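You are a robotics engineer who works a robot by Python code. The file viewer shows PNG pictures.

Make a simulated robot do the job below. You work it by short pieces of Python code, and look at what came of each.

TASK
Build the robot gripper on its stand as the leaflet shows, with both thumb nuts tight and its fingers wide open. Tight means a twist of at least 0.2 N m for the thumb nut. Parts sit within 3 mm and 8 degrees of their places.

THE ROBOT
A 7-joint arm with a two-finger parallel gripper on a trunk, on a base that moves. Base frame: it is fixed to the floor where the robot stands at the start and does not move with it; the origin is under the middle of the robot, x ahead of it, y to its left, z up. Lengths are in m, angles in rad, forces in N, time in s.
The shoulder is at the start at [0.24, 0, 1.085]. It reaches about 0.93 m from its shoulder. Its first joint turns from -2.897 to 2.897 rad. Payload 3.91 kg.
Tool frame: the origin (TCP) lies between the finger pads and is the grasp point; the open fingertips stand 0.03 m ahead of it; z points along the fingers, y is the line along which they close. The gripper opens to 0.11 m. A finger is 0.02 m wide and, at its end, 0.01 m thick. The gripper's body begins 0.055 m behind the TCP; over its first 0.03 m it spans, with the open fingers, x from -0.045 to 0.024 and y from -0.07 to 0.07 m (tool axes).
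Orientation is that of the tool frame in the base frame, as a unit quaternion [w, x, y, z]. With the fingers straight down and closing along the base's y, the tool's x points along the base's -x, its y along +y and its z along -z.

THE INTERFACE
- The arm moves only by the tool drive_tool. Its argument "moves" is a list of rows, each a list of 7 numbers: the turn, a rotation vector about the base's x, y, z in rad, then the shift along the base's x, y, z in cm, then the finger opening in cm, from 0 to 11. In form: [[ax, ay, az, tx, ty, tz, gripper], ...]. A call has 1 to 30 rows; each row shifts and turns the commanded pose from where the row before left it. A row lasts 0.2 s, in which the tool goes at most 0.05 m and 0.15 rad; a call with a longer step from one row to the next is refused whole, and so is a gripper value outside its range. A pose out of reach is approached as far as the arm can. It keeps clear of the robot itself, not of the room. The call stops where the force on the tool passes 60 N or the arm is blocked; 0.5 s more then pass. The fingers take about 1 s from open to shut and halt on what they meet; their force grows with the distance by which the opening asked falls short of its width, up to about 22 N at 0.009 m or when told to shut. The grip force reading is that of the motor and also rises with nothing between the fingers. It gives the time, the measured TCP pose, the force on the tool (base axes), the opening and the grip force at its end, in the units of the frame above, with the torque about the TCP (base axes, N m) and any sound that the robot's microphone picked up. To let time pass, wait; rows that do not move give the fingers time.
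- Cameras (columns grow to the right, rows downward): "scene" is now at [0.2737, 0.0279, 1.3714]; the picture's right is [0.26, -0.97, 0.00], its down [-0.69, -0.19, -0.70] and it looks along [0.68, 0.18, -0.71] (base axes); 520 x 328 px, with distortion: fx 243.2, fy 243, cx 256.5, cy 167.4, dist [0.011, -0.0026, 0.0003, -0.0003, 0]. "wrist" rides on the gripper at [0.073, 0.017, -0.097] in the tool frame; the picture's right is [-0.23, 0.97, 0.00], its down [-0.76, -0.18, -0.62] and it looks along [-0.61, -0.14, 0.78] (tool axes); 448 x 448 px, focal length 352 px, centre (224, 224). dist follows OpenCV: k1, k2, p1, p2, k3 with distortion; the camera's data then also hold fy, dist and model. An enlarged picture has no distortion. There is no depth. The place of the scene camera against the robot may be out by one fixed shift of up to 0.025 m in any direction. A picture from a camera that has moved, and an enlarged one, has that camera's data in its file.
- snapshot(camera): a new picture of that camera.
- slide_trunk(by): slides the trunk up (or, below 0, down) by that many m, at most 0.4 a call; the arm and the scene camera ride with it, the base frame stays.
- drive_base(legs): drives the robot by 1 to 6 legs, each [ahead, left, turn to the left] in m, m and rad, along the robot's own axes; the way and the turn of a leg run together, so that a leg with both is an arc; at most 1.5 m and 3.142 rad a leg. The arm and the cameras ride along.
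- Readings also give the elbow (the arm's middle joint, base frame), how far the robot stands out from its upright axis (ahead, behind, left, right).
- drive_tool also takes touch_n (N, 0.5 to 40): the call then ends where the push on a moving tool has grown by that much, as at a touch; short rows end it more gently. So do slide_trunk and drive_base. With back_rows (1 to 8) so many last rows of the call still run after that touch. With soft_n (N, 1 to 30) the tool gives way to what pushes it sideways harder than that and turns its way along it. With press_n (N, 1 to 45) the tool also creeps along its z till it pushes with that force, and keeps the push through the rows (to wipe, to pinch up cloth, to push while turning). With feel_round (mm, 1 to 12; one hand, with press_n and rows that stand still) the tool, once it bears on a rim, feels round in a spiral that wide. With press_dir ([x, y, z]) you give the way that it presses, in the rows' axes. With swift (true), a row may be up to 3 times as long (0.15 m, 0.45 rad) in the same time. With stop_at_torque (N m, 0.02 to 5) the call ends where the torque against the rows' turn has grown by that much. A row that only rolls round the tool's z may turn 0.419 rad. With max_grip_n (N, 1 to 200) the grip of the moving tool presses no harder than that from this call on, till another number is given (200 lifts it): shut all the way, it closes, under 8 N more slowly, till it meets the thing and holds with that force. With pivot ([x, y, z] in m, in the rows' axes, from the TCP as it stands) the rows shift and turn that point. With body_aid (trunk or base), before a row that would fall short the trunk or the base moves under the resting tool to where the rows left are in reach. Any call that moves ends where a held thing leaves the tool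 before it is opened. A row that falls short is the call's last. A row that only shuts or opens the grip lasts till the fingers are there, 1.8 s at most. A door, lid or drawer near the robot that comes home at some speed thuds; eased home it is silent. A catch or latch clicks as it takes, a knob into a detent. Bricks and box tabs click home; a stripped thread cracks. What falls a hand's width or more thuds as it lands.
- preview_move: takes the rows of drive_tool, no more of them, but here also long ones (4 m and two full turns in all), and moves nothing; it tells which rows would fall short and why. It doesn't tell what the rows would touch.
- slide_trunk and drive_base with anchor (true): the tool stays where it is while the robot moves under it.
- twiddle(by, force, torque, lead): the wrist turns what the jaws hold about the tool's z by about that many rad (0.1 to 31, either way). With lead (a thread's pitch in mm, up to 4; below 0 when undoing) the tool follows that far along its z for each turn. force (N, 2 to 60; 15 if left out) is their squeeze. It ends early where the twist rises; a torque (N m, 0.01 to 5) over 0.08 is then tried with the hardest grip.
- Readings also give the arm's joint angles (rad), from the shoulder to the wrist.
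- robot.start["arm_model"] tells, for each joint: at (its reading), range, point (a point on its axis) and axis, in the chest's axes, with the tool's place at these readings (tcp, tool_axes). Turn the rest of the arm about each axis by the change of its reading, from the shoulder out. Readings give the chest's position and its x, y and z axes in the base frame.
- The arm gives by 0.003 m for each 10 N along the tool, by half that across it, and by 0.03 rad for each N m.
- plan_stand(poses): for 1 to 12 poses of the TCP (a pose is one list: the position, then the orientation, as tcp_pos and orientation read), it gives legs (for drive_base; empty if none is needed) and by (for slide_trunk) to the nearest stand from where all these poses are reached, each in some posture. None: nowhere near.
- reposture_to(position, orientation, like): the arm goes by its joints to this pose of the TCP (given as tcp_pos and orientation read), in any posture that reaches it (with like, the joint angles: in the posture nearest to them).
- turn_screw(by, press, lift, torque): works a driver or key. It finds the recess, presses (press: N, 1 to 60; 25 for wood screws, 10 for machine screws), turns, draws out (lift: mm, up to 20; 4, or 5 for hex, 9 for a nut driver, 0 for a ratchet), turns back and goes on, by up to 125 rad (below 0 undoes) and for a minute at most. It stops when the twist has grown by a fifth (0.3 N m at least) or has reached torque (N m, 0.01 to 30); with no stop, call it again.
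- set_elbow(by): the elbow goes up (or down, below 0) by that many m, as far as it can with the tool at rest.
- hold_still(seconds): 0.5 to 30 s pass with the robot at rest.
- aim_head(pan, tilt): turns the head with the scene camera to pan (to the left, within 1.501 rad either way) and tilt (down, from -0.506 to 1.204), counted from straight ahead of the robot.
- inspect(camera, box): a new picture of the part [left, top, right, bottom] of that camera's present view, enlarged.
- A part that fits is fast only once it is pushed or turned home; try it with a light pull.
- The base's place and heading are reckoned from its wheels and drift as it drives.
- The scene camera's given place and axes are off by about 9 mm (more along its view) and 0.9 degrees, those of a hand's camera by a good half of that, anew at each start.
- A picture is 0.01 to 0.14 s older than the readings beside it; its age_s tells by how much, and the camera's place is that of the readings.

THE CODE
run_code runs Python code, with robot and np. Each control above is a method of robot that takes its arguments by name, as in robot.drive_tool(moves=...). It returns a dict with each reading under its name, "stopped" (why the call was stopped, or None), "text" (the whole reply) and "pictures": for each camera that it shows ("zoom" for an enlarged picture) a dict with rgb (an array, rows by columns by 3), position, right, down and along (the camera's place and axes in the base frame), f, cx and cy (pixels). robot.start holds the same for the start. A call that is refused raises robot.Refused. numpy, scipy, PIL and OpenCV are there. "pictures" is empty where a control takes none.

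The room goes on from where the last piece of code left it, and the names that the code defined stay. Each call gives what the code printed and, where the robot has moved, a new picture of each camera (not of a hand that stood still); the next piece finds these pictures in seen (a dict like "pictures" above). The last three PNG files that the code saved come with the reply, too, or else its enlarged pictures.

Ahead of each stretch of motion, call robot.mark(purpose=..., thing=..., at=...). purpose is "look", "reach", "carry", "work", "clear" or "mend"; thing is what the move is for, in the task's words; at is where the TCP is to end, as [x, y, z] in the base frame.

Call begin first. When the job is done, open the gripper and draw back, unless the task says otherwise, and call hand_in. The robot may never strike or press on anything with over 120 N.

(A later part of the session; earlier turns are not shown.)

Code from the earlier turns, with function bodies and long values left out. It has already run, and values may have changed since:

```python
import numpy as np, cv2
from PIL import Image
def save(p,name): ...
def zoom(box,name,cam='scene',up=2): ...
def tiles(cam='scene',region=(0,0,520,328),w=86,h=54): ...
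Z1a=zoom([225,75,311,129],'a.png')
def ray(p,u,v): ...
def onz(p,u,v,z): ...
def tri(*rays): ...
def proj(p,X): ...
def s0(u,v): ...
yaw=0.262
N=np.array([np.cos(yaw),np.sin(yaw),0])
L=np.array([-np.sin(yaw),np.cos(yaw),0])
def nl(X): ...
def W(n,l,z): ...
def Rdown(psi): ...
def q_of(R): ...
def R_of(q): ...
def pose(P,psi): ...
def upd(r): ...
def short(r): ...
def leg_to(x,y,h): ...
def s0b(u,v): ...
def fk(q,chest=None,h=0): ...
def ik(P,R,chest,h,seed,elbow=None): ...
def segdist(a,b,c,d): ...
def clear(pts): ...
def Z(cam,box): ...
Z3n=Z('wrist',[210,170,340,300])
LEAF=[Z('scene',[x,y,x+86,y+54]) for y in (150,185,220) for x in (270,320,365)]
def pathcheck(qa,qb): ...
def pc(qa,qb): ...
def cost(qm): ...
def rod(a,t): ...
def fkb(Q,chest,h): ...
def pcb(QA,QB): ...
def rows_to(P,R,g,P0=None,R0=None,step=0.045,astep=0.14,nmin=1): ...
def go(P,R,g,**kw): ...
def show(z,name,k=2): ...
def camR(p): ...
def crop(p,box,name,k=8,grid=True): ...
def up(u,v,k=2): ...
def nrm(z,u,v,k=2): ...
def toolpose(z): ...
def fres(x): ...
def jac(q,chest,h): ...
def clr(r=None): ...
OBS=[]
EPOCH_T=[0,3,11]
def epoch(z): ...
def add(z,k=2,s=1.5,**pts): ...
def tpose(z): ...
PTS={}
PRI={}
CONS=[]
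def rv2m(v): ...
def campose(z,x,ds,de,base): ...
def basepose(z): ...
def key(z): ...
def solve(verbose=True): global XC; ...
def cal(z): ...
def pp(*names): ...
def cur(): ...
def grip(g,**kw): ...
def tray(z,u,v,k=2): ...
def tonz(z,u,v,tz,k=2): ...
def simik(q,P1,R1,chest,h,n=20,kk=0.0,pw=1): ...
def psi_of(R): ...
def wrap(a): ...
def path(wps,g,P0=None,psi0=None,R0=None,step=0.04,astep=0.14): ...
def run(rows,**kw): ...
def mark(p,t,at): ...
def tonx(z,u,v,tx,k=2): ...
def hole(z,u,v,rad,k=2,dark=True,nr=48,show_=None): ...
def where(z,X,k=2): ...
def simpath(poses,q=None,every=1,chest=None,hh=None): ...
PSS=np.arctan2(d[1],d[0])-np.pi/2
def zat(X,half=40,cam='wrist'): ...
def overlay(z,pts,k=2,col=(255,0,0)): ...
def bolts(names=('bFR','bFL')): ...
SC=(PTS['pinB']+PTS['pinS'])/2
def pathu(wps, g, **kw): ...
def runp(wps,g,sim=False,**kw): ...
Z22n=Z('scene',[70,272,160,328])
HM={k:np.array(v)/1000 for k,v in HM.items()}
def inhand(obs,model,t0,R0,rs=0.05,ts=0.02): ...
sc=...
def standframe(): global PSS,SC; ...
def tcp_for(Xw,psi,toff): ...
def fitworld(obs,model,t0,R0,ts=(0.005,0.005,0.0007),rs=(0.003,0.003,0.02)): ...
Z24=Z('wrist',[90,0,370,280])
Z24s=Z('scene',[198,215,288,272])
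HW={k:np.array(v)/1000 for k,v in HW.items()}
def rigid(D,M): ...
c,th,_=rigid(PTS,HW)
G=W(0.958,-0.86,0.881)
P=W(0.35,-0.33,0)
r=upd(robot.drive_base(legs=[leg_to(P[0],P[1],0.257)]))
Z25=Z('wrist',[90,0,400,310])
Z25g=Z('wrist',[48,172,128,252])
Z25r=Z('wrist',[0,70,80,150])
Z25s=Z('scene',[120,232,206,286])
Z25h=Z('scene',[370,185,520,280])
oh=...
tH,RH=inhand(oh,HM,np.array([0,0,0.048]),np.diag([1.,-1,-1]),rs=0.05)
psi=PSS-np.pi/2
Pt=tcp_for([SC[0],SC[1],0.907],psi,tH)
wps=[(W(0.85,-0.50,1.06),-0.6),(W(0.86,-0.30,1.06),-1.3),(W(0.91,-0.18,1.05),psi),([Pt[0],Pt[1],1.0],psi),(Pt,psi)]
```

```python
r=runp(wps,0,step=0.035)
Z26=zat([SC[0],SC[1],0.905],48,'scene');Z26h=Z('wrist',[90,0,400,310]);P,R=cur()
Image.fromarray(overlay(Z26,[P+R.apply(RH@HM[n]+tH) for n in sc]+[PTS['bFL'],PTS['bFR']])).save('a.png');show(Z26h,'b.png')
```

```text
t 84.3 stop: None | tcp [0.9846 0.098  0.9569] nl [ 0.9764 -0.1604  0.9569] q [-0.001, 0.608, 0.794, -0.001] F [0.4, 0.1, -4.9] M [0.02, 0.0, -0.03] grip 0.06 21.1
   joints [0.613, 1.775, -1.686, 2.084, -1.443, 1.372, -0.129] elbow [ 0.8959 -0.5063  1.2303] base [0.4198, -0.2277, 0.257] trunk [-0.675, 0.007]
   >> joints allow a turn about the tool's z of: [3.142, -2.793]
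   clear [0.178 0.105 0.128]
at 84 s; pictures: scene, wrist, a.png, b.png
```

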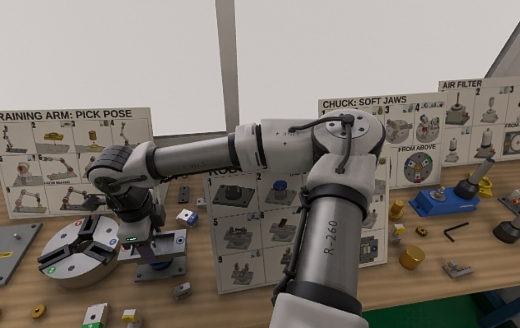

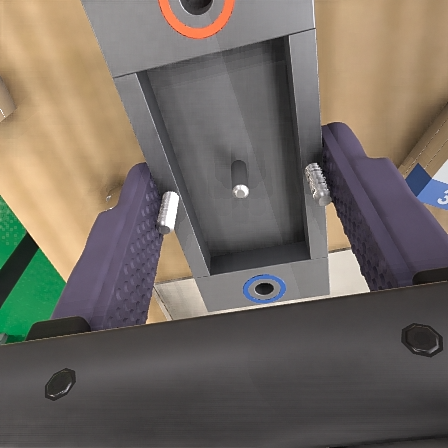

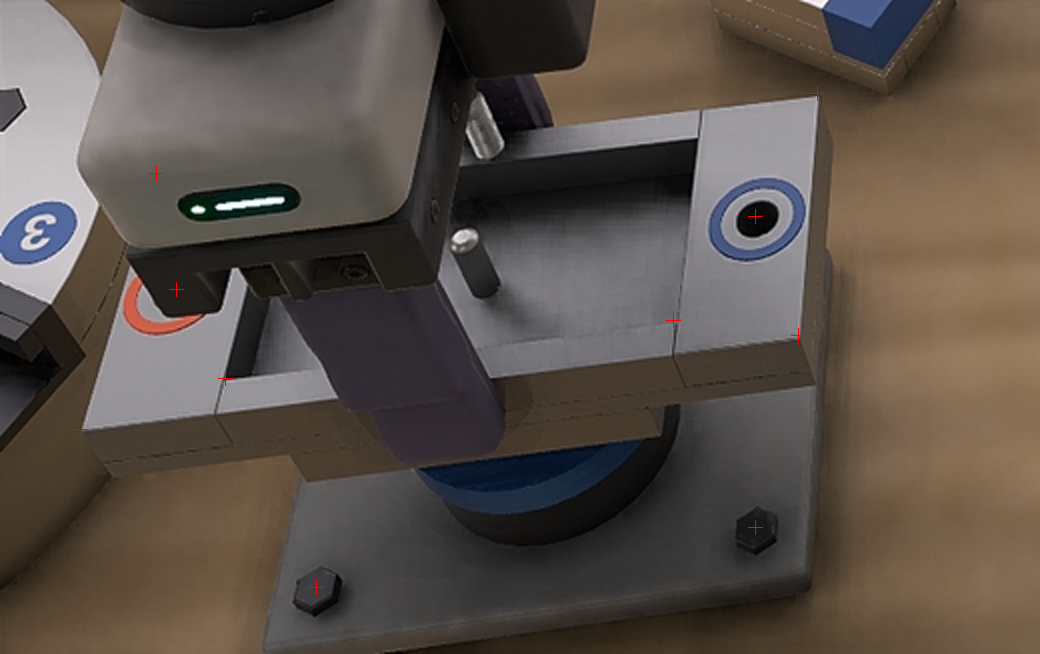

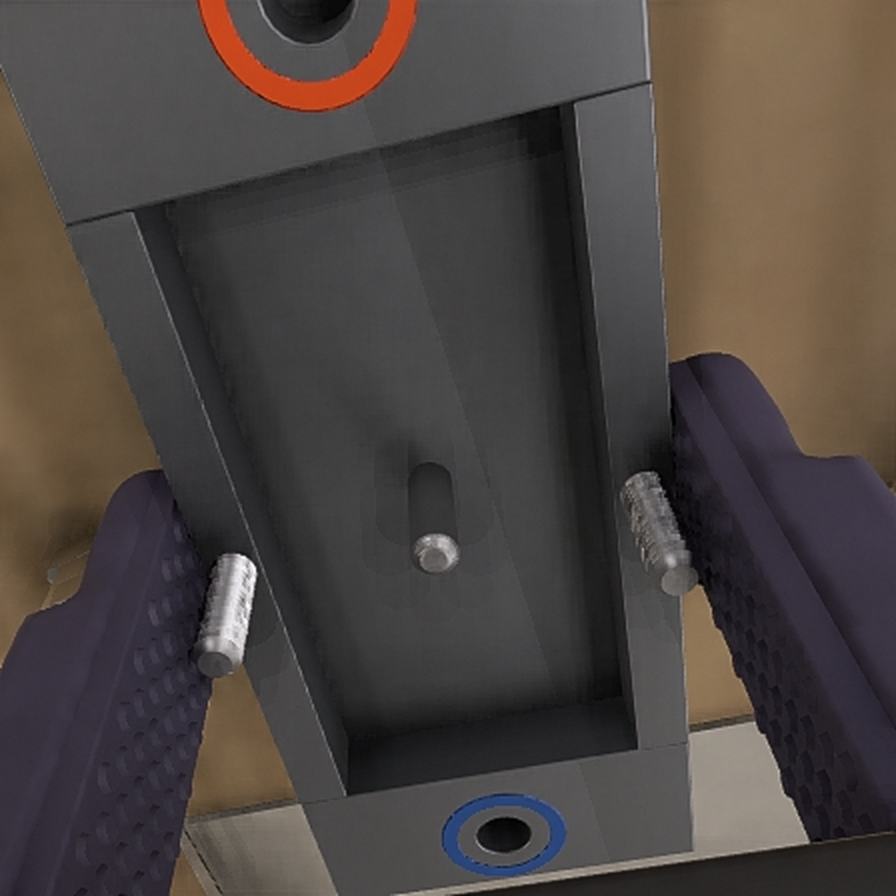

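```python
Z26g=Z('scene',[385,195,471,249]);Z26r=Z('scene',[410,235,496,289])
add(Z26,bFL=(317,587),bFR=(756,527));solve(False);standframe();P,R=cur()
o={'hB':(757,218),'hc3':(82,431),'hc4':(799,338),'hc1':(818,97),'pk1':(226,380),'pk4':(678,322),'hAx':(464,237),'pk3':(698,138)}
tw,Rw=fitworld([(Z26,n,uv) for n,uv in o.items()],HM,P+R.apply(tH),R.as_matrix()@RH)
dx=SC-tw;ax=nl(Rw[:,0]);dpsi=PSS-(np.arctan2(ax[1],ax[0])-np.pi/2);print(nl(dx),dpsi,Rw[2])
rows=[[0,0,float(dpsi),float(dx[0]*100),float(dx[1]*100),-0.2,0],[0,0,0,0,0,float((0.889-tw[2])*100+0.2),0]]
r=run(rows,touch_n=8)
show(Z26g,'a.png');show(Z26r,'b.png')
```

```text
fit shift [-0.0006 -0.0003 -0.    ] rot [ 0.0008  0.0007 -0.0007] res [ 0.2  0.4  0.4 -0.   1.  -0.2  1.1 -0.7  0.5  0.1 -1.8  0.3 -0.9  0.1
 -0.5  0. ]
[ 0.0012  0.0004 -0.0073] 0.0016272007474009698 [-0.0039  0.004   1.    ]
t 85.4 stop: None | tcp [0.9858 0.0969 0.9385] nl [ 0.9773 -0.1617  0.9385] q [-0.001, 0.609, 0.793, -0.001] F [0.2, 0.5, -3.2] M [0.04, 0.0, 0.02] grip 0.06 21.6
   joints [0.604, 1.754, -1.723, 2.077, -1.478, 1.351, -0.126] elbow [ 0.8992 -0.5072  1.2188] base [0.4198, -0.2276, 0.257] trunk [-0.675, 0.007]
   >> joints allow a turn about the tool's z of: [3.142, -2.793]
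   clear [0.17  0.094 0.128]
at 85 s; pictures: scene, wrist, a.png, b.png
```

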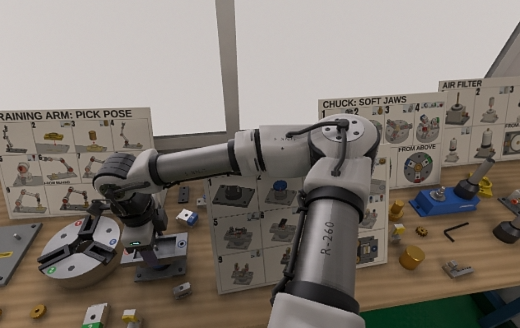

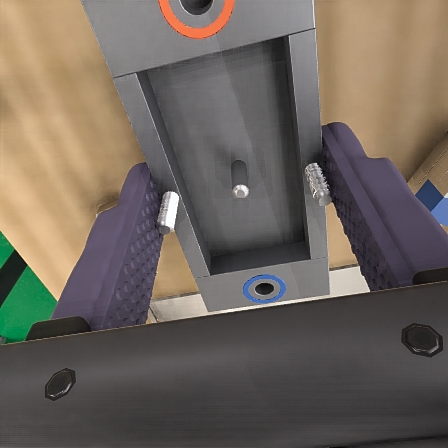

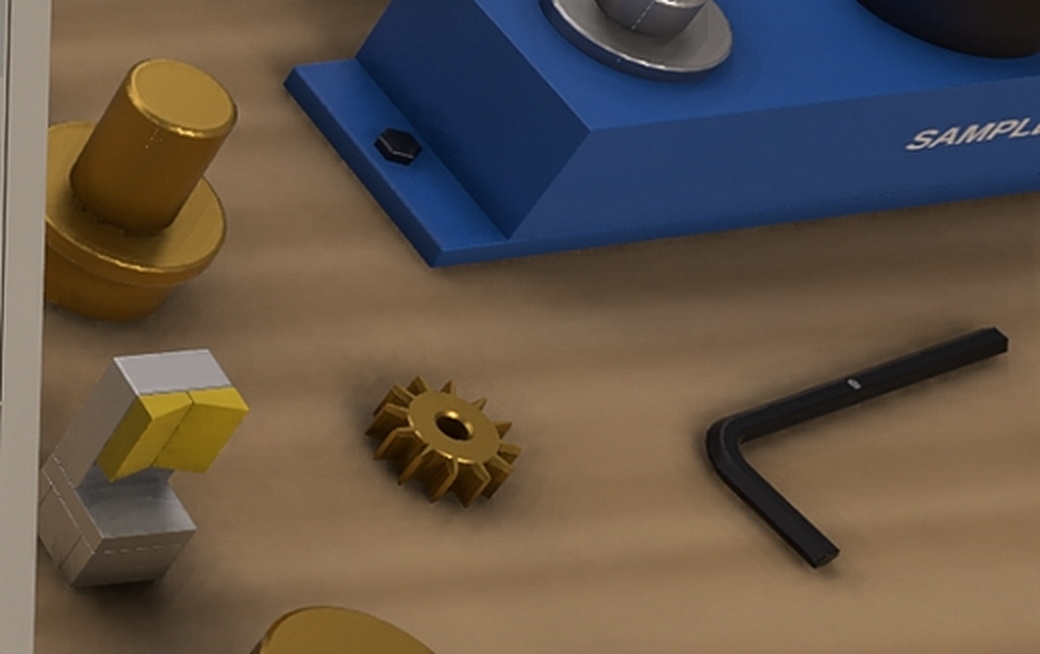

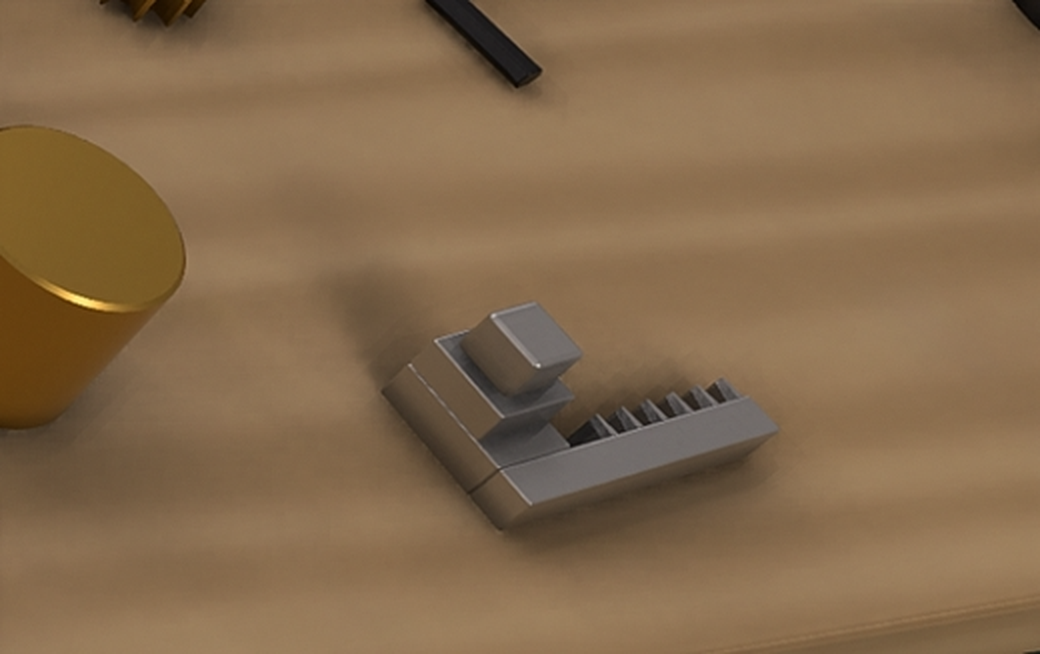

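```python
mark('clear','housing',[SC[0],SC[1],1.0])
r=grip(7.4)
add(Z25g,gear=(463,509));add(Z26g,gear=(455,425))
add(Z25r,r2a=(247,194),r2b=(310,421),r2c=(468,632),r2d=(522,577),r2e=(316,288),r2f=(110,505),r2p=(212,650));add(Z26r,r2a=(530,505),r2b=(500,418),r2c=(436,340),r2d=(411,364),r2e=(499,469),r2f=(573,396),r2p=(536,336))
solve(False);pp('gear','r2a','r2b','r2c','r2d','r2e','r2f','r2p')
G=PTS['gear'].copy();c=cal(Z25g)
for uv in [(397,383),(480,392),(560,428),(333,414),(304,468),(319,529),(371,585),(450,623)]:
    d=nl(onz(c,*up(*uv),G[2])-G);print(np.round(np.hypot(*d[:2])*1000,1),np.round(np.degrees(np.arctan2(d[1],d[0]))%30,1))
for n,a,b in [('stem',(142,251),(182,95)),('f2',(195,358),(172,372))]:
    X,e=tri(ray(cal(Z1a),*up(*a)),ray(cal(Z26g),*up(*b)));print(n,nl(X),e)
```

```text
t 86.2 stop: None | tcp [0.9851 0.098  0.9394] nl [ 0.9769 -0.1605  0.9394] q [-0.001, 0.608, 0.794, -0.001] F [-0.1, -0.3, -0.2] M [0.04, 0.01, 0.01] grip 0.0737 0.1
   joints [0.604, 1.754, -1.723, 2.079, -1.48, 1.351, -0.124] elbow [ 0.8992 -0.5072  1.2188] base [0.4198, -0.2277, 0.257] trunk [-0.675, 0.007]
   >> mean force: [0.11, 0.03, -1.06]
   >> joints allow a turn about the tool's z of: [3.142, -2.793]
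gear [ 0.9637 -0.8617  0.861 ] [1.6 1.3 2. ]
r2a [ 0.8356 -0.8508  0.8598] [1.  1.5 2.4]
r2b [ 0.8489 -0.8503  0.8686] [1.2 1.6 2.6]
r2c [ 0.8643 -0.8463  0.872 ] [1.3 1.6 2.6]
r2d [ 0.8644 -0.8465  0.862 ] [1.3 1.5 2.6]
r2e [ 0.8423 -0.8492  0.861 ] [1.1 1.5 2.5]
r2f [ 0.8499 -0.8656  0.8713] [1.3 1.9 2.9]
r2p [ 0.8582 -0.8576  0.8821] [1.5 1.9 3. ]
14.1 25.1
13.7 25.6
14.0 25.3
13.7 25.3
13.8 25.8
13.6 24.8
13.6 25.0
13.8 26.9
stem [ 1.0311 -0.8204  0.9049] [0.002404845914195816, 0.0024048459141958437]
f2 [ 0.9621 -0.7786  0.8999] [0.0041915312847690366, 0.004191531284768877]
at 86 s; pictures: scene, wrist
```

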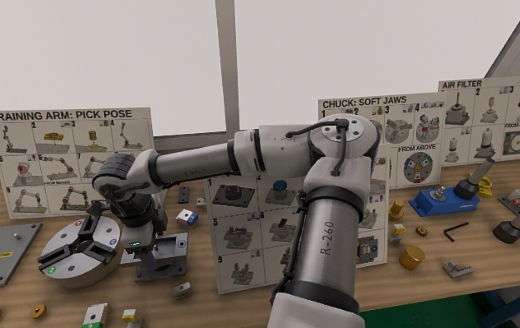

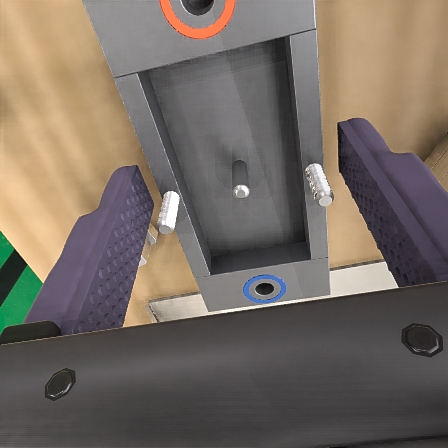

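```python
Z27=Z('wrist',[90,0,400,310]);Z27s=zat([SC[0],SC[1],0.905],48,'scene')
psiG=np.radians(-49.6)
mark('reach','pinion',[G[0],G[1],0.881])
wps=[([SC[0],SC[1],1.0],-np.pi/2),(W(0.91,-0.19,1.05),-1.5),(W(0.86,-0.32,1.06),-1.35),(W(0.86,-0.60,1.05),-1.1),(W(0.91,-0.82,1.02),psiG),([G[0],G[1],0.96],psiG)]
gs=[7.4]*4+[4.2]
rows=runp(wps,gs,sim=3,step=0.045)
r=runp(wps,gs,step=0.045)
Z28=zat(G,45);Z28s=zat([SC[0],SC[1],0.905],48,'scene');Image.fromarray(overlay(Z28,[G])).save('a.png');show(Z28s,'b.png')
```

```text
[ 0.62  1.79 -1.62  2.08 -1.4   1.42 -0.14] el [ 0.89 -0.51  1.24] tcp [ 0.977 -0.161  0.984] [0.186 0.119 0.128] cam 0.227
[ 0.85  1.83 -1.36  2.34 -1.24  1.54 -0.17] el [ 0.84 -0.57  1.26] tcp [ 0.898 -0.213  1.054] [0.241 0.202 0.113] cam 0.229
[ 1.32  1.71 -1.22  2.52 -1.21  1.65 -0.58] el [ 0.71 -0.67  1.22] tcp [ 0.855 -0.34   1.06 ] [0.339 0.231 0.133] cam 0.206
[ 1.71  1.63 -1.24  2.44 -1.28  1.74 -1.18] el [ 0.57 -0.69  1.19] tcp [ 0.849 -0.474  1.056] [0.407 0.235 0.183] cam 0.217
[ 1.87  1.64 -1.34  2.17 -1.38  1.73 -1.74] el [ 0.51 -0.68  1.19] tcp [ 0.861 -0.608  1.05 ] [0.407 0.222 0.153] cam 0.215
[ 1.84  1.66 -1.44  1.78 -1.45  1.68 -2.27] el [ 0.52 -0.69  1.2 ] tcp [ 0.879 -0.741  1.038] [0.407 0.206 0.102] cam 0.211
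[ 1.6   1.63 -1.55  1.26 -1.52  1.61 -2.62] el [ 0.61 -0.69  1.18] tcp [ 0.937 -0.846  0.993] [0.401 0.194 0.14 ] cam 0.149
[ 1.5   1.59 -1.59  1.1  -1.55  1.56 -2.68] el [ 0.65 -0.69  1.17] tcp [ 0.964 -0.862  0.96 ] [0.362 0.183 0.154] cam 0.121
20 every row is in reach
t 90.8 stop: None | tcp [ 1.1523 -0.5837  0.9599] nl [ 0.9618 -0.8622  0.9599] q [0.002, 0.298, 0.955, 0.001] F [-0.2, 0.4, 1.1] M [0.03, -0.01, 0.05] grip 0.0418 0.1
   joints [1.51, 1.573, -1.557, 1.114, -1.576, 1.581, -2.676] elbow [ 0.6446 -0.6885  1.1605] base [0.4197, -0.2276, 0.257] trunk [-0.675, 0.007]
   >> joints allow a turn about the tool's z of: [5.585, -0.175]
   clear [0.361 0.185 0.155]
at 91 s; pictures: scene, wrist, a.png, b.png
```

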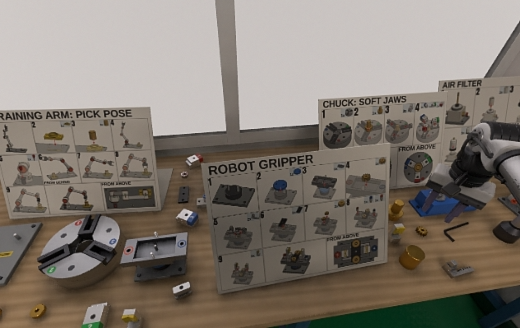

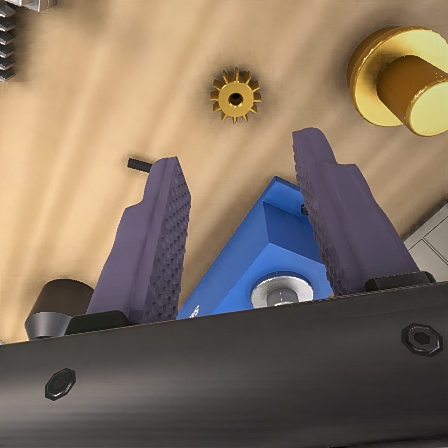

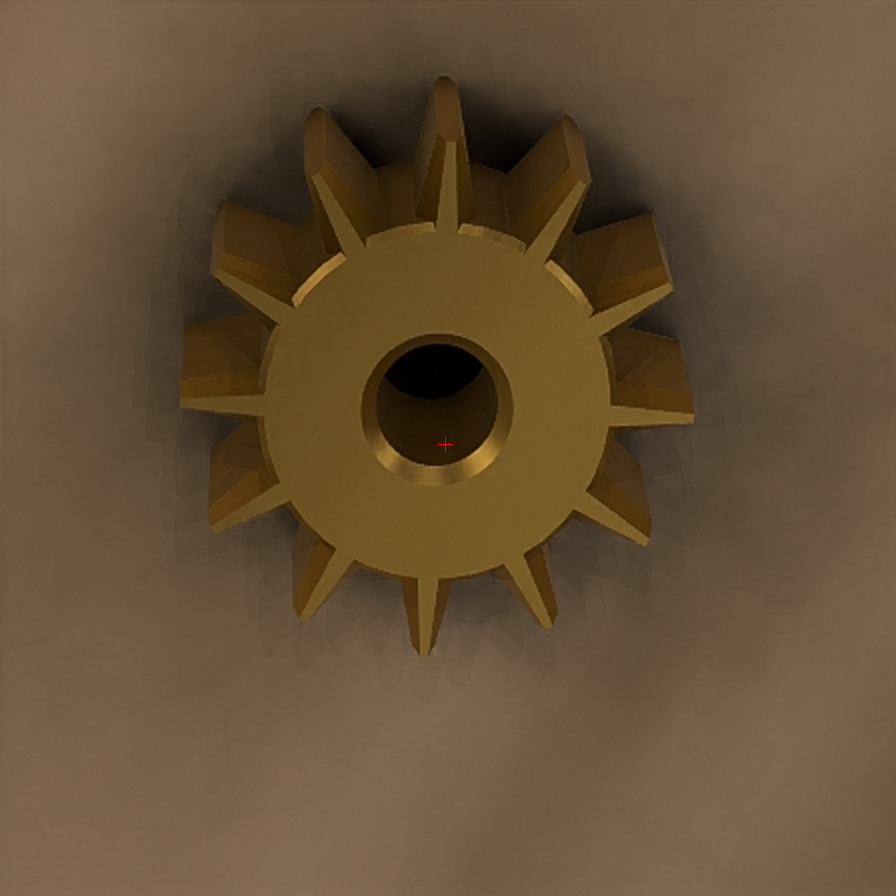

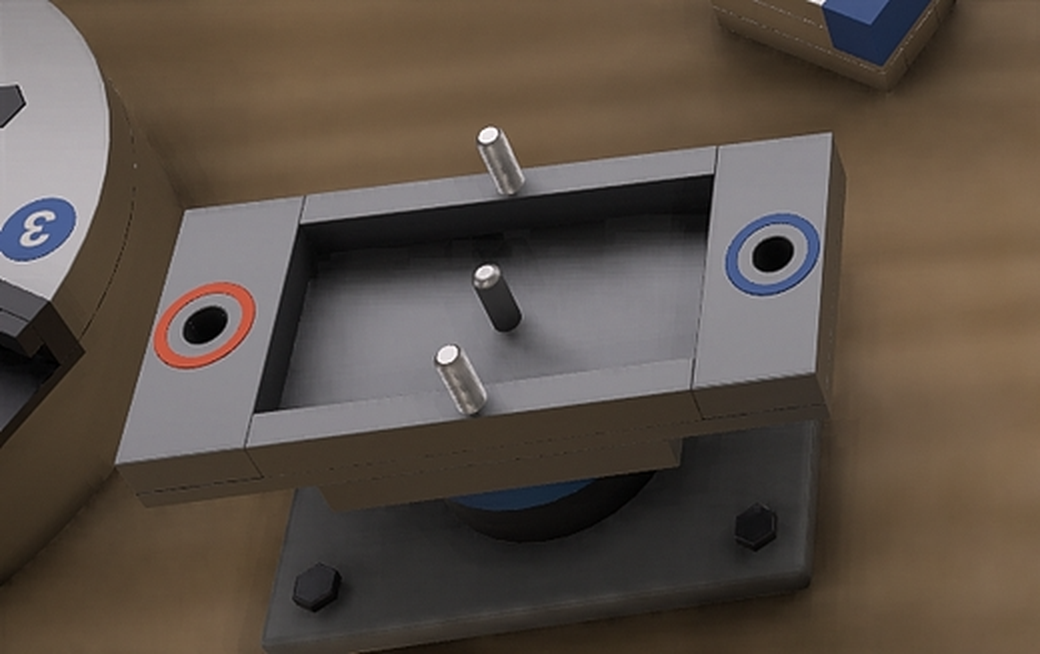

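```python
add(Z28s,HR=(205,325),HB=(773,254),CBL=(185,210),CFL=(116,465),CFR=(817,372),CBR=(832,133),PFL=(254,412),PFR=(694,359),PBL=(301,225),PBR=(715,175),HAx=(486,273),SF=(447,354),SB=(488,135),bFL=(316,585),bFR=(756,524))
add(Z28,s=2.5,gear=(437,409));PRI['gear']=(0.8615,0.0008)
solve(False);pp('gear');c,th,_=rigid(PTS,HW);print(nl(c),th-yaw,nl(standframe()[0]))
G=PTS['gear'].copy();c=cal(Z28);an=[]
for uv in [(452,142),(586,182),(672,290),(694,419),(648,543),(551,627),(424,655),(301,620),(212,529),(181,403),(214,274),(318,177)]:
    d=nl(onz(c,*up(*uv),G[2])-G);an.append((np.hypot(*d[:2])*1000,np.degrees(np.arctan2(d[1],d[0]))%30))
print(np.mean(an,0));psiG=np.radians(np.mean(an,0)[1]-15-60)
r=runp([([G[0],G[1],0.905],psiG)],4.0,step=0.03)
Z29=zat(G,55);Image.fromarray(overlay(Z29,[G])).save('a.png')
```

```text
gear [ 0.9627 -0.8605  0.8618] [0.6 0.5 0.7]
[ 0.9773 -0.1621  0.92  ] -0.0018551604587202508 [ 0.9769 -0.1619  0.8998]
[13.7553 25.641 ]
t 91.9 stop: None | tcp [ 1.1543 -0.5807  0.9035] nl [ 0.9645 -0.8599  0.9035] q [-0.002, 0.297, 0.955, 0.0] F [-0.3, 0.4, 0.3] M [0.01, 0.01, 0.04] grip 0.0405 0.1
   joints [1.499, 1.503, -1.607, 1.103, -1.616, 1.515, -2.672] elbow [ 0.647  -0.6906  1.1363] base [0.4198, -0.2277, 0.257] trunk [-0.675, 0.007]
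   >> joints allow a turn about the tool's z of: [5.585, -0.175]
   clear [0.344 0.164 0.152]
at 92 s; pictures: scene, wrist, a.png
```

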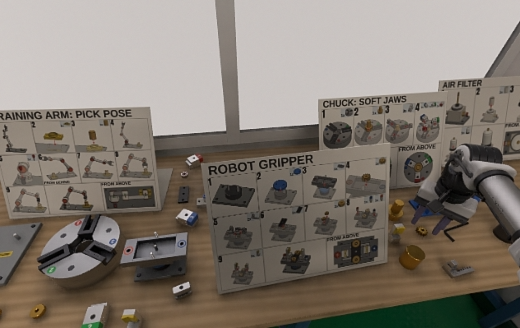

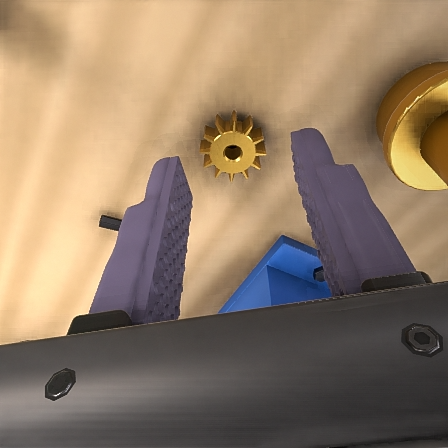

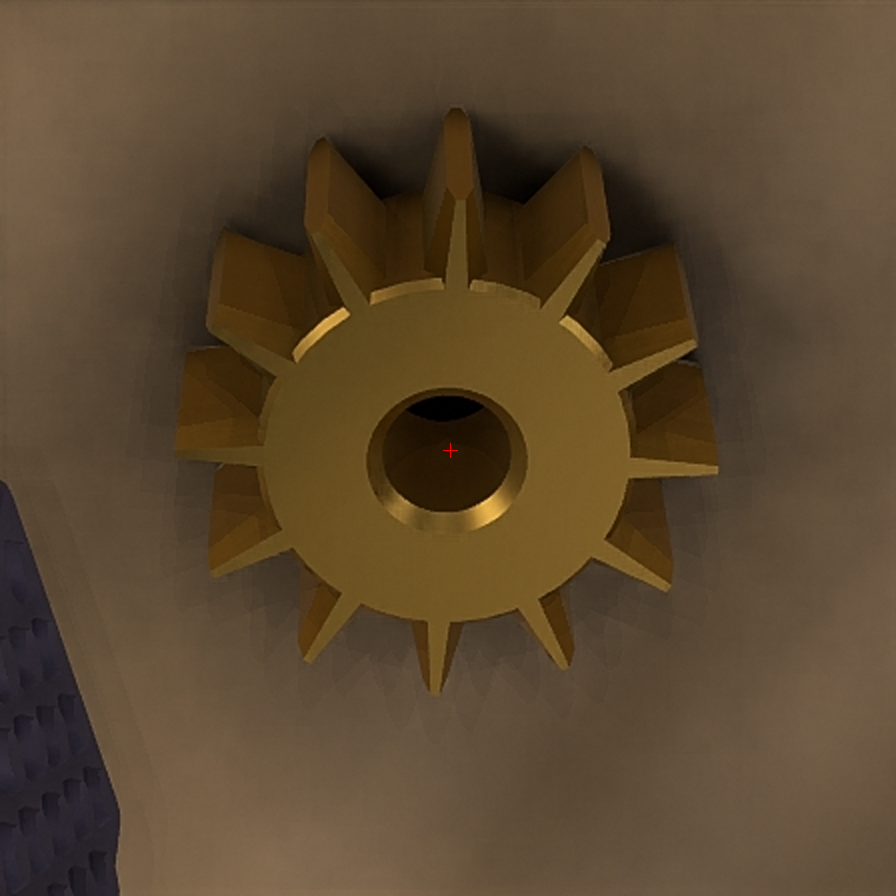

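```python
add(Z29,s=2.5,gear=(447,461));solve(False);G=PTS['gear'].copy();print(nl(G),nl(cur()[0]))
r=runp([([G[0],G[1],0.8808],psiG)],3.8,touch_n=3)
r=grip(0)
Z30=Z('wrist',[185,115,295,225])
mark('carry','pinion',[SC[0],SC[1],0.94])
r=run([[0,0,0,0,0,0.4,0],[0,0,0,0,0,1.0,0],[0,0,0,0,0,2.0,0],[0,0,0,0,0,3.0,0]])
Z31=Z('wrist',[185,115,295,225]);show(Z30,'a.png');show(Z31,'b.png')
```

```text
[ 0.9627 -0.8607  0.8618] [ 0.9644 -0.8595  0.9035]
t 93.2 stop: None | tcp [ 1.1516 -0.5818  0.8816] nl [ 0.9616 -0.8602  0.8816] q [0.001, 0.293, 0.956, 0.001] F [-0.3, -0.7, 0.4] M [0.01, 0.01, -0.04] grip 0.0373 0.1
   joints [1.501, 1.473, -1.625, 1.094, -1.632, 1.477, -2.69] elbow [ 0.6445 -0.6873  1.122 ] base [0.4198, -0.2277, 0.257] trunk [-0.675, 0.007]
   >> joints allow a turn about the tool's z of: [5.76, -0.175]
   clear [0.339 0.16  0.153]
t 94.0 stop: None | tcp [ 1.1517 -0.5833  0.8816] nl [ 0.9613 -0.8617  0.8816] q [0.001, 0.293, 0.956, 0.001] F [0.5, -0.1, -0.2] M [-0.03, 0.01, 0.04] grip 0.0263 22.0
   joints [1.504, 1.473, -1.625, 1.1, -1.634, 1.477, -2.69] elbow [ 0.6457 -0.6868  1.1214] base [0.4198, -0.2277, 0.257] trunk [-0.675, 0.007]
   >> mean force: [0.28, -0.14, -0.03]
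   >> joints allow a turn about the tool's z of: [5.76, -0.175]
t 95.3 stop: None | tcp [ 1.1519 -0.5829  0.9461] nl [ 0.9616 -0.8614  0.9461] q [0.001, 0.293, 0.956, 0.001] F [-0.6, 0.1, -0.5] M [0.01, 0.02, 0.01] grip 0.0263 22.1
   joints [1.513, 1.56, -1.576, 1.121, -1.578, 1.559, -2.681] elbow [ 0.6427 -0.6896  1.1552] base [0.4198, -0.2276, 0.257] trunk [-0.675, 0.007]
   >> joints allow a turn about the tool's z of: [5.585, -0.175]
   clear [0.359 0.18  0.154]
at 95 s; pictures: scene, wrist, a.png, b.png
```

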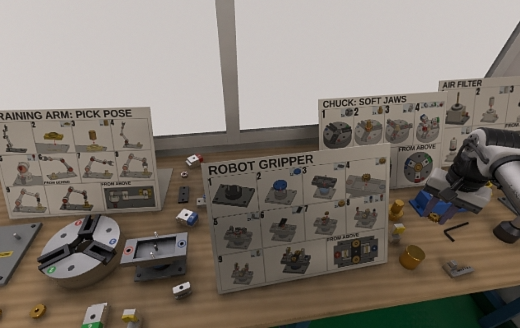

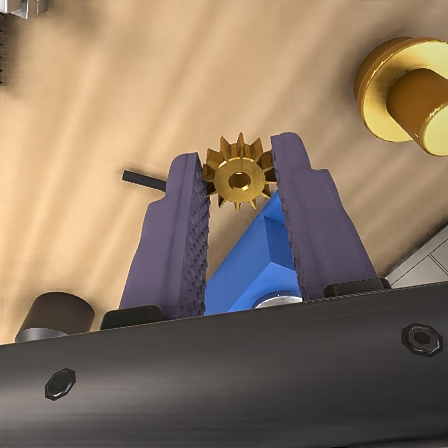

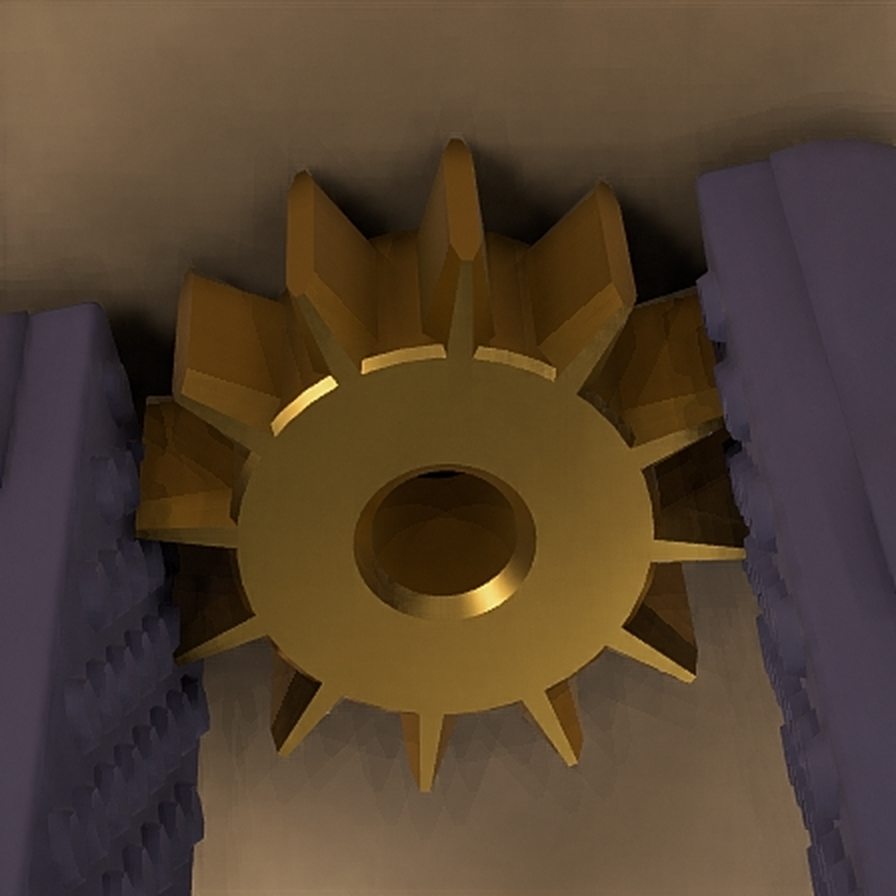

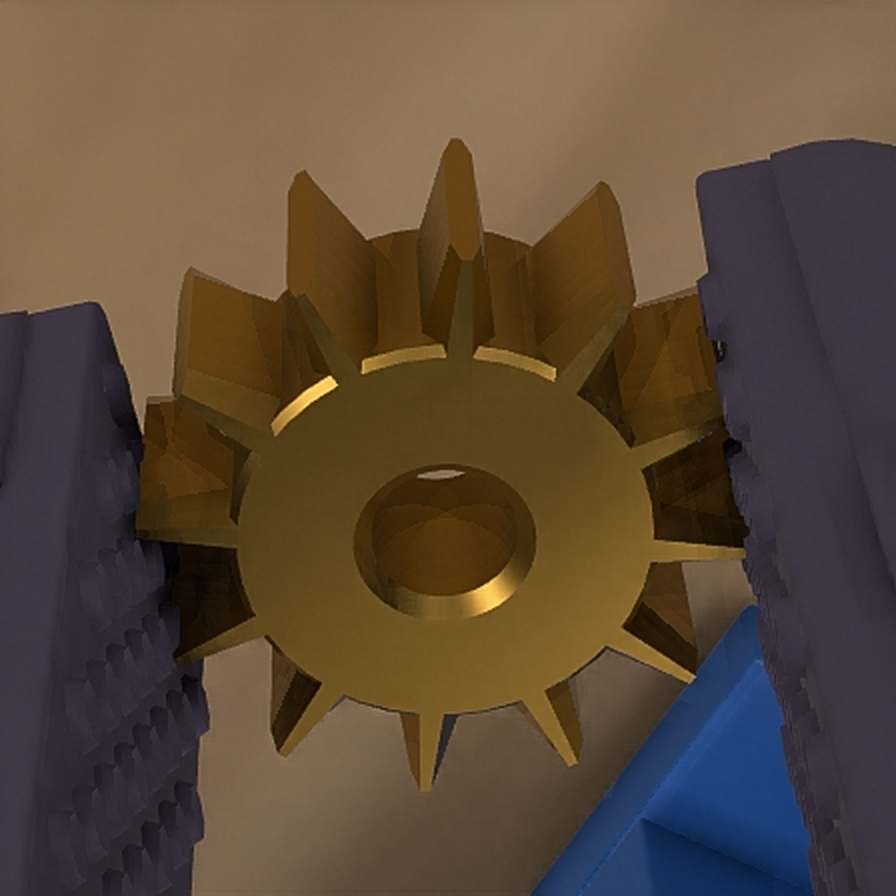

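```python
c=cal(Z26r);zb=0.860
A=onz(c,*up(530,505),zb);B=onz(c,*up(779,430),zb);e1=(B-A)/np.linalg.norm(B-A);e2=np.cross([0,0,1],e1)
print('len',np.linalg.norm(B-A),'dir',np.degrees(np.arctan2(e1@L,e1@N)))
for uv in [(598,416),(622,408),(648,400),(672,393),(697,386),(721,379),(749,396),(499,469),(411,364),(570,447)]:
    X=onz(c,*up(*uv),zb)-A;print(uv,np.round([X@e1*1000,X@e2*1000],1))
for n in ('r2a','r2b','r2c','r2d','r2e','r2f','r2p'): X=PTS[n]-PTS['r2a'];print(n,np.round([X@e1*1000,X@e2*1000,X[2]*1000+10],1))
show(Z3n,'a.png');show(Z22n,'b.png')
im=np.vstack([np.hstack([LEAF[i]['rgb'] for i in (3,4)])]);Image.fromarray(im).resize((2080,654),Image.LANCZOS).save('c.png')
```

```text
len 0.06147164179828513 dir -84.19076632998946
(598, 416) [28.5 11.3]
(622, 408) [34.6 11.5]
(648, 400) [41.2 11.5]
(672, 393) [47.2 11.5]
(697, 386) [53.4 11.4]
(721, 379) [59.5 11.4]
(749, 396) [61.9  7.2]
(499, 469) [0.  7.4]
(411, 364) [ 0.5 29.6]
(570, 447) [17.6  7.5]
r2a [ 0.  0. 10.]
r2b [ 0.8 13.2 18.8]
r2c [-1.6 28.9 22.3]
r2d [-1.4 28.9 12.3]
r2e [-0.9  6.8 11.2]
r2f [16.1 12.7 21.5]
r2p [ 9.  21.7 32.3]
at 95 s; pictures: a.png, b.png
```

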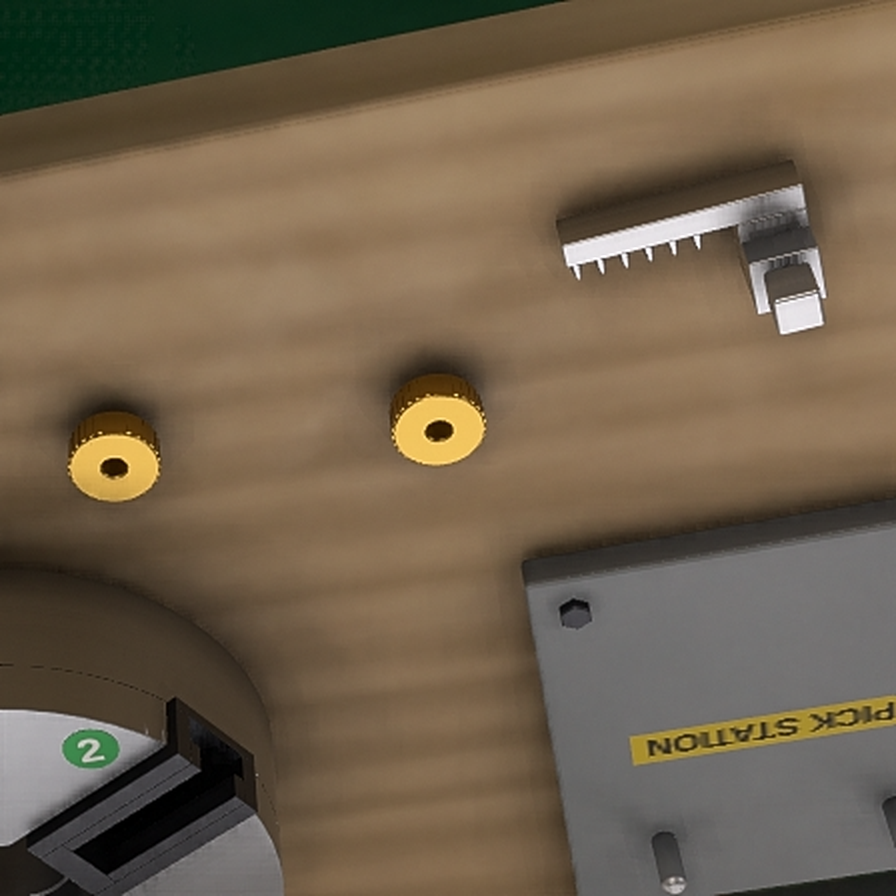

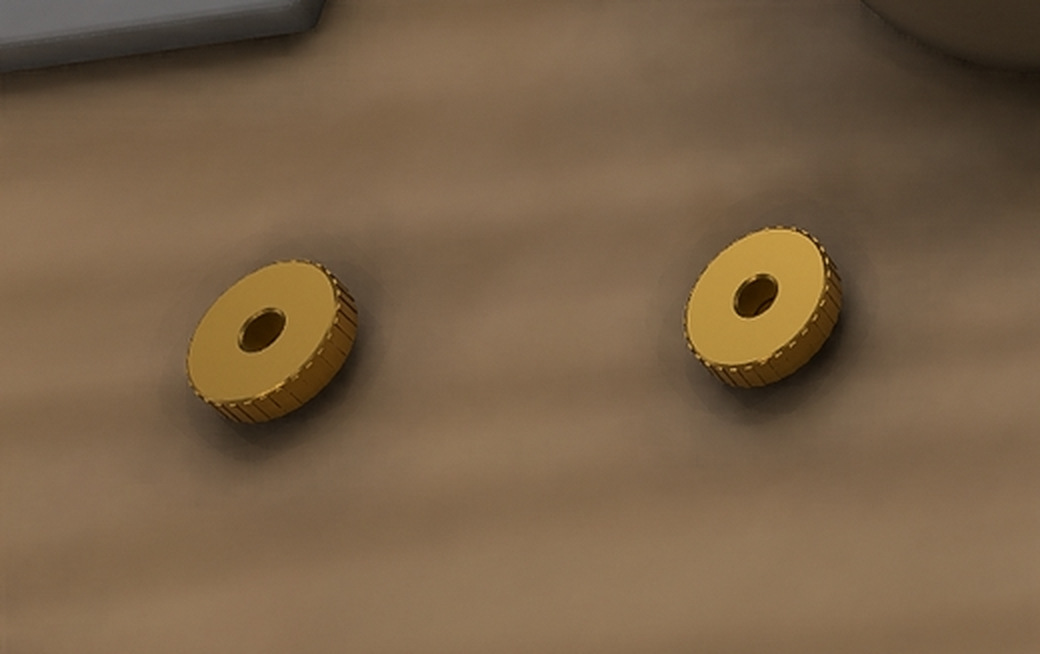

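```python
def hframe():
    c,th,_=rigid(PTS,HW);return c,th-yaw
HCw,HPS=hframe()
tG=tonz(Z31,445,542,0.0195);print(tG)
an=[]
for uv in [(467,261),(620,297),(722,423),(745,553),(693,679),(574,765),(425,792),(283,755),(178,661),(137,533),(180,403),(299,294)]:
    d=tonz(Z31,*uv,0.0195)-tG;an.append((np.hypot(*d[:2])*1000,np.degrees(np.arctan2(d[1],d[0]))%30))
print(np.mean(an,0))
psi=HPS+np.radians(np.mean(an,0)[1]-30+2);print(np.degrees(psi))
Pt=tcp_for([HCw[0],HCw[1],0.934],psi,[tG[0],tG[1],0.0313])
wps=[(W(0.91,-0.82,1.02),psiG),(W(0.86,-0.60,1.05),-0.8),(W(0.865,-0.32,1.06),-0.65),(W(0.915,-0.19,1.05),-0.4),([Pt[0],Pt[1],1.0],psi),(Pt,psi)]
rows=runp(wps,0,sim=4,step=0.042)
r=runp(wps,0,step=0.042)
def hshow(names=None,box=None,name='a.png',extra=()):
    z=Z('wrist',box or [90,0,400,310]);c,th=hframe();Rz=rv2m([0,0,th+yaw])
    Image.fromarray(overlay(z,[c+Rz@HW[n] for n in HW]+list(extra))).save(name)
    print({n:tuple(np.round(where(z,c+Rz@HW[n])).astype(int).tolist()) for n in HW});return z
Z32=hshow(box=[60,0,420,360]);Z32b=zat(PTS['SF'],45);show(Z32b,'b.png')
```

```text
[-0.0001  0.0001  0.0195]
[13.6534 14.8779]
-13.226705350933612
[ 1.59  1.61 -1.55  1.24 -1.54  1.6  -2.63] el [ 0.61 -0.69  1.17] tcp [ 0.941 -0.849  0.98 ] [0.392 0.19  0.142] cam 0.142
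[ 1.87  1.71 -1.46  1.84 -1.4   1.64 -2.31] el [ 0.52 -0.68  1.21] tcp [ 0.875 -0.722  1.041] [0.406 0.208 0.102] cam 0.223
[ 1.87  1.77 -1.36  2.29 -1.28  1.59 -1.92] el [ 0.52 -0.68  1.24] tcp [ 0.857 -0.556  1.052] [0.406 0.227 0.177] cam 0.247
[ 1.55  1.86 -1.27  2.51 -1.16  1.51 -1.45] el [ 0.63 -0.67  1.27] tcp [ 0.853 -0.389  1.059] [0.406 0.233 0.159] cam 0.253
[ 0.92  1.9  -1.37  2.36 -1.2   1.47 -1.19] el [ 0.82 -0.58  1.28] tcp [ 0.896 -0.229  1.056] [0.273 0.205 0.105] cam 0.258
[ 0.62  1.73 -1.63  2.08 -1.46  1.44 -1.47] el [ 0.9  -0.51  1.21] tcp [ 0.977 -0.162  0.965] [0.167 0.104 0.127] cam 0.209
21 every row is in reach
t 99.9 stop: None | tcp [0.9848 0.098  0.9641] nl [ 0.9766 -0.1604  0.9641] q [0.0, -0.014, 1.0, 0.001] F [-0.1, 0.8, 0.4] M [0.01, -0.02, -0.01] grip 0.0263 22.7
   joints [0.621, 1.754, -1.651, 2.086, -1.452, 1.41, -1.466] elbow [ 0.8966 -0.5127  1.2198] base [0.4198, -0.2277, 0.257] trunk [-0.675, 0.007]
   >> joints allow a turn about the tool's z of: [4.538, -1.396]
   clear [0.174 0.106 0.127]
{'HR': (797, 219), 'HB': (153, 503), 'HAx': (441, 396), 'SF': (363, 284), 'SB': (509, 557), 'CFL': (843, -34), 'CBL': (900, 353), 'CFR': (-5, 399), 'CBR': (195, 626), 'PFL': (660, 120), 'PBL': (734, 380), 'PFR': (144, 373), 'PBR': (283, 560)}
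at 100 s; pictures: scene, wrist, a.png, b.png
```

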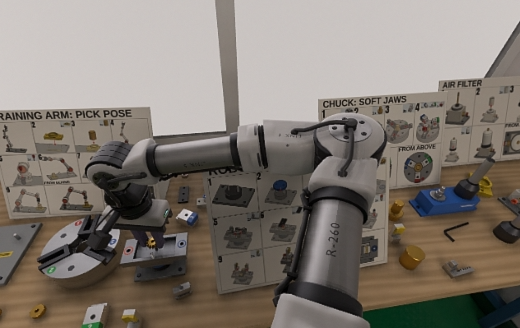

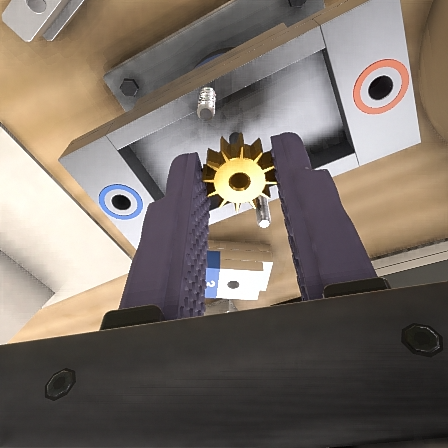

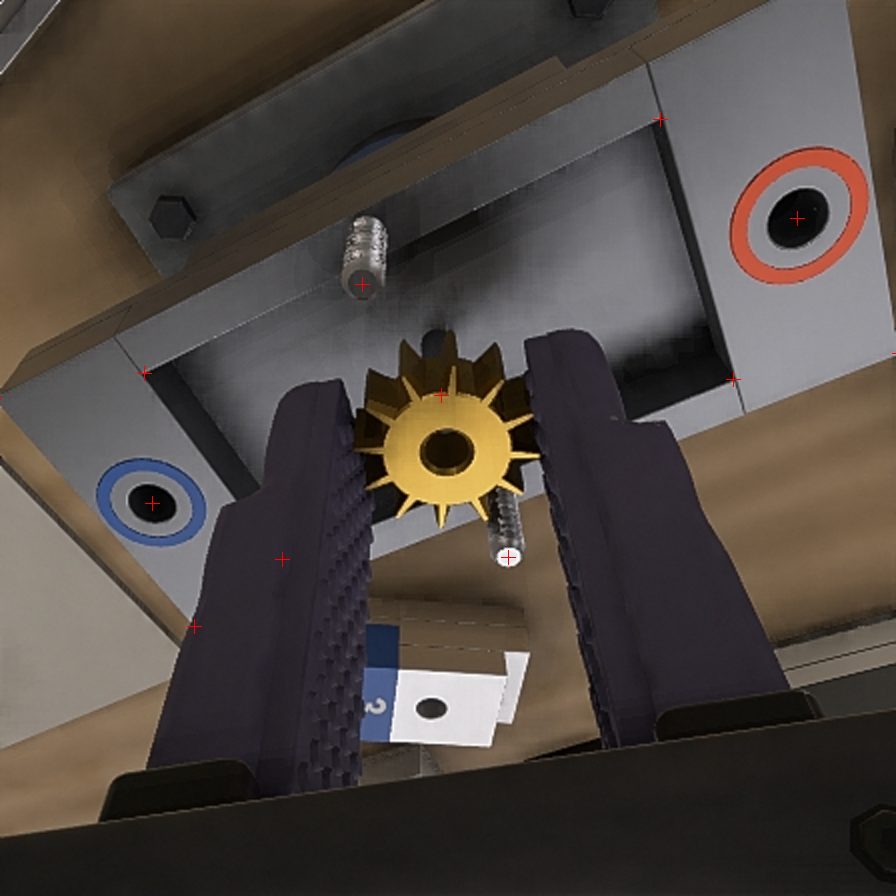

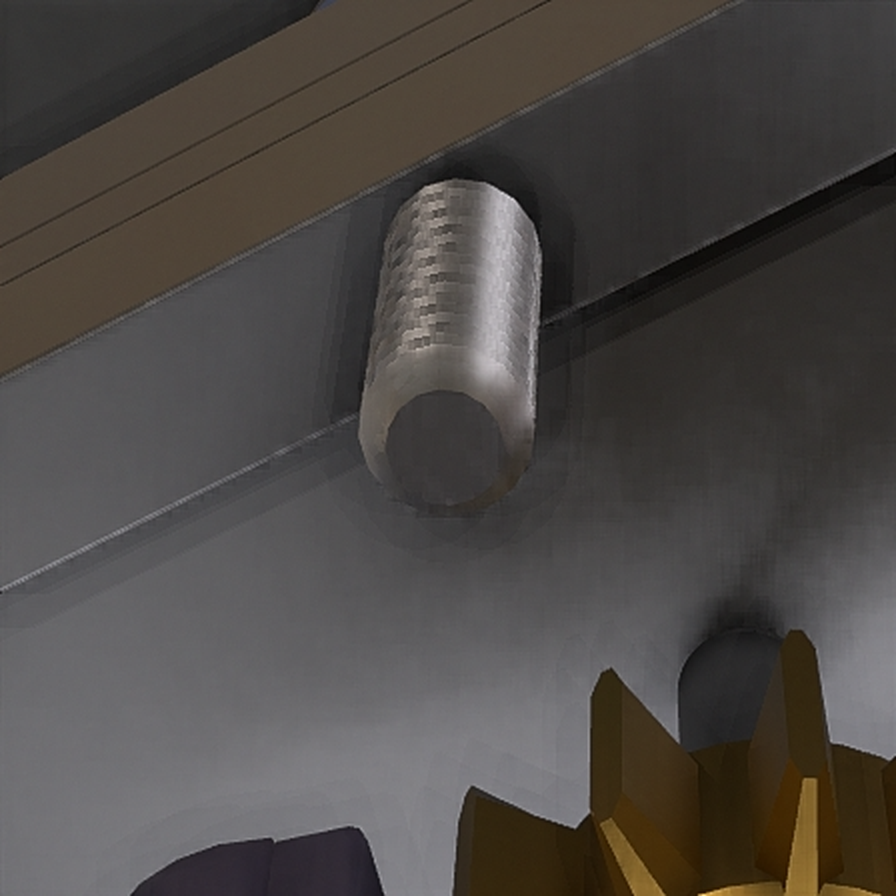

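```python
add(Z32,s=1.0,HR=(798.5,217.5),HB=(152,503),SB=(508.5,557),PFL=(660,120),PBL=(735,380),PFR=(144,372.5));add(Z32b,s=3,SF=(443,447))
solve(False);HCw,HPS=hframe();P,R=cur();d=HCw-(P+R.apply([tG[0],tG[1],0.0313]));print(nl(HCw),nl(P),nl(d),np.degrees(psi_of(R)))
Pt=tcp_for([HCw[0],HCw[1],0.930],psi,[tG[0],tG[1],0.0313])
rows,_=pathu([(Pt,psi)],0);rows+=[[0,0,0,0,0,-2.4,0]]
r=run(rows,touch_n=4)
Z33=Z('wrist',[150,80,330,260]);show(Z33,'a.png')
```

```text
[ 0.9772 -0.1622  0.9201] [ 0.9767 -0.1617  0.9643] [ 0.0003 -0.0005 -0.0129] -13.312058417425824
t 101.2 stop: stopped in row 2: the force on the tool changed by as much as was asked; the commanded pose now lies on the row's line, as far along as the tool got | tcp [0.9843 0.0958 0.9564] nl [ 0.9755 -0.1624  0.9564] q [0.0, -0.014, 1.0, 0.001] F [-0.9, 0.6, 0.7] M [0.02, 0.0, 0.02] grip 0.0263 22.6
   joints [0.621, 1.744, -1.667, 2.086, -1.468, 1.4, -1.463] elbow [ 0.8966 -0.5136  1.2191] base [0.4198, -0.2277, 0.257] trunk [-0.674, 0.009]
   >> joints allow a turn about the tool's z of: [4.538, -1.396]
   >> stopped in row 2: the force on the tool changed by as much as was asked; the commanded pose now lies on the row's line, as far along as the tool got
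   clear [0.171 0.101 0.126]
at 101 s; pictures: scene, wrist, a.png
```

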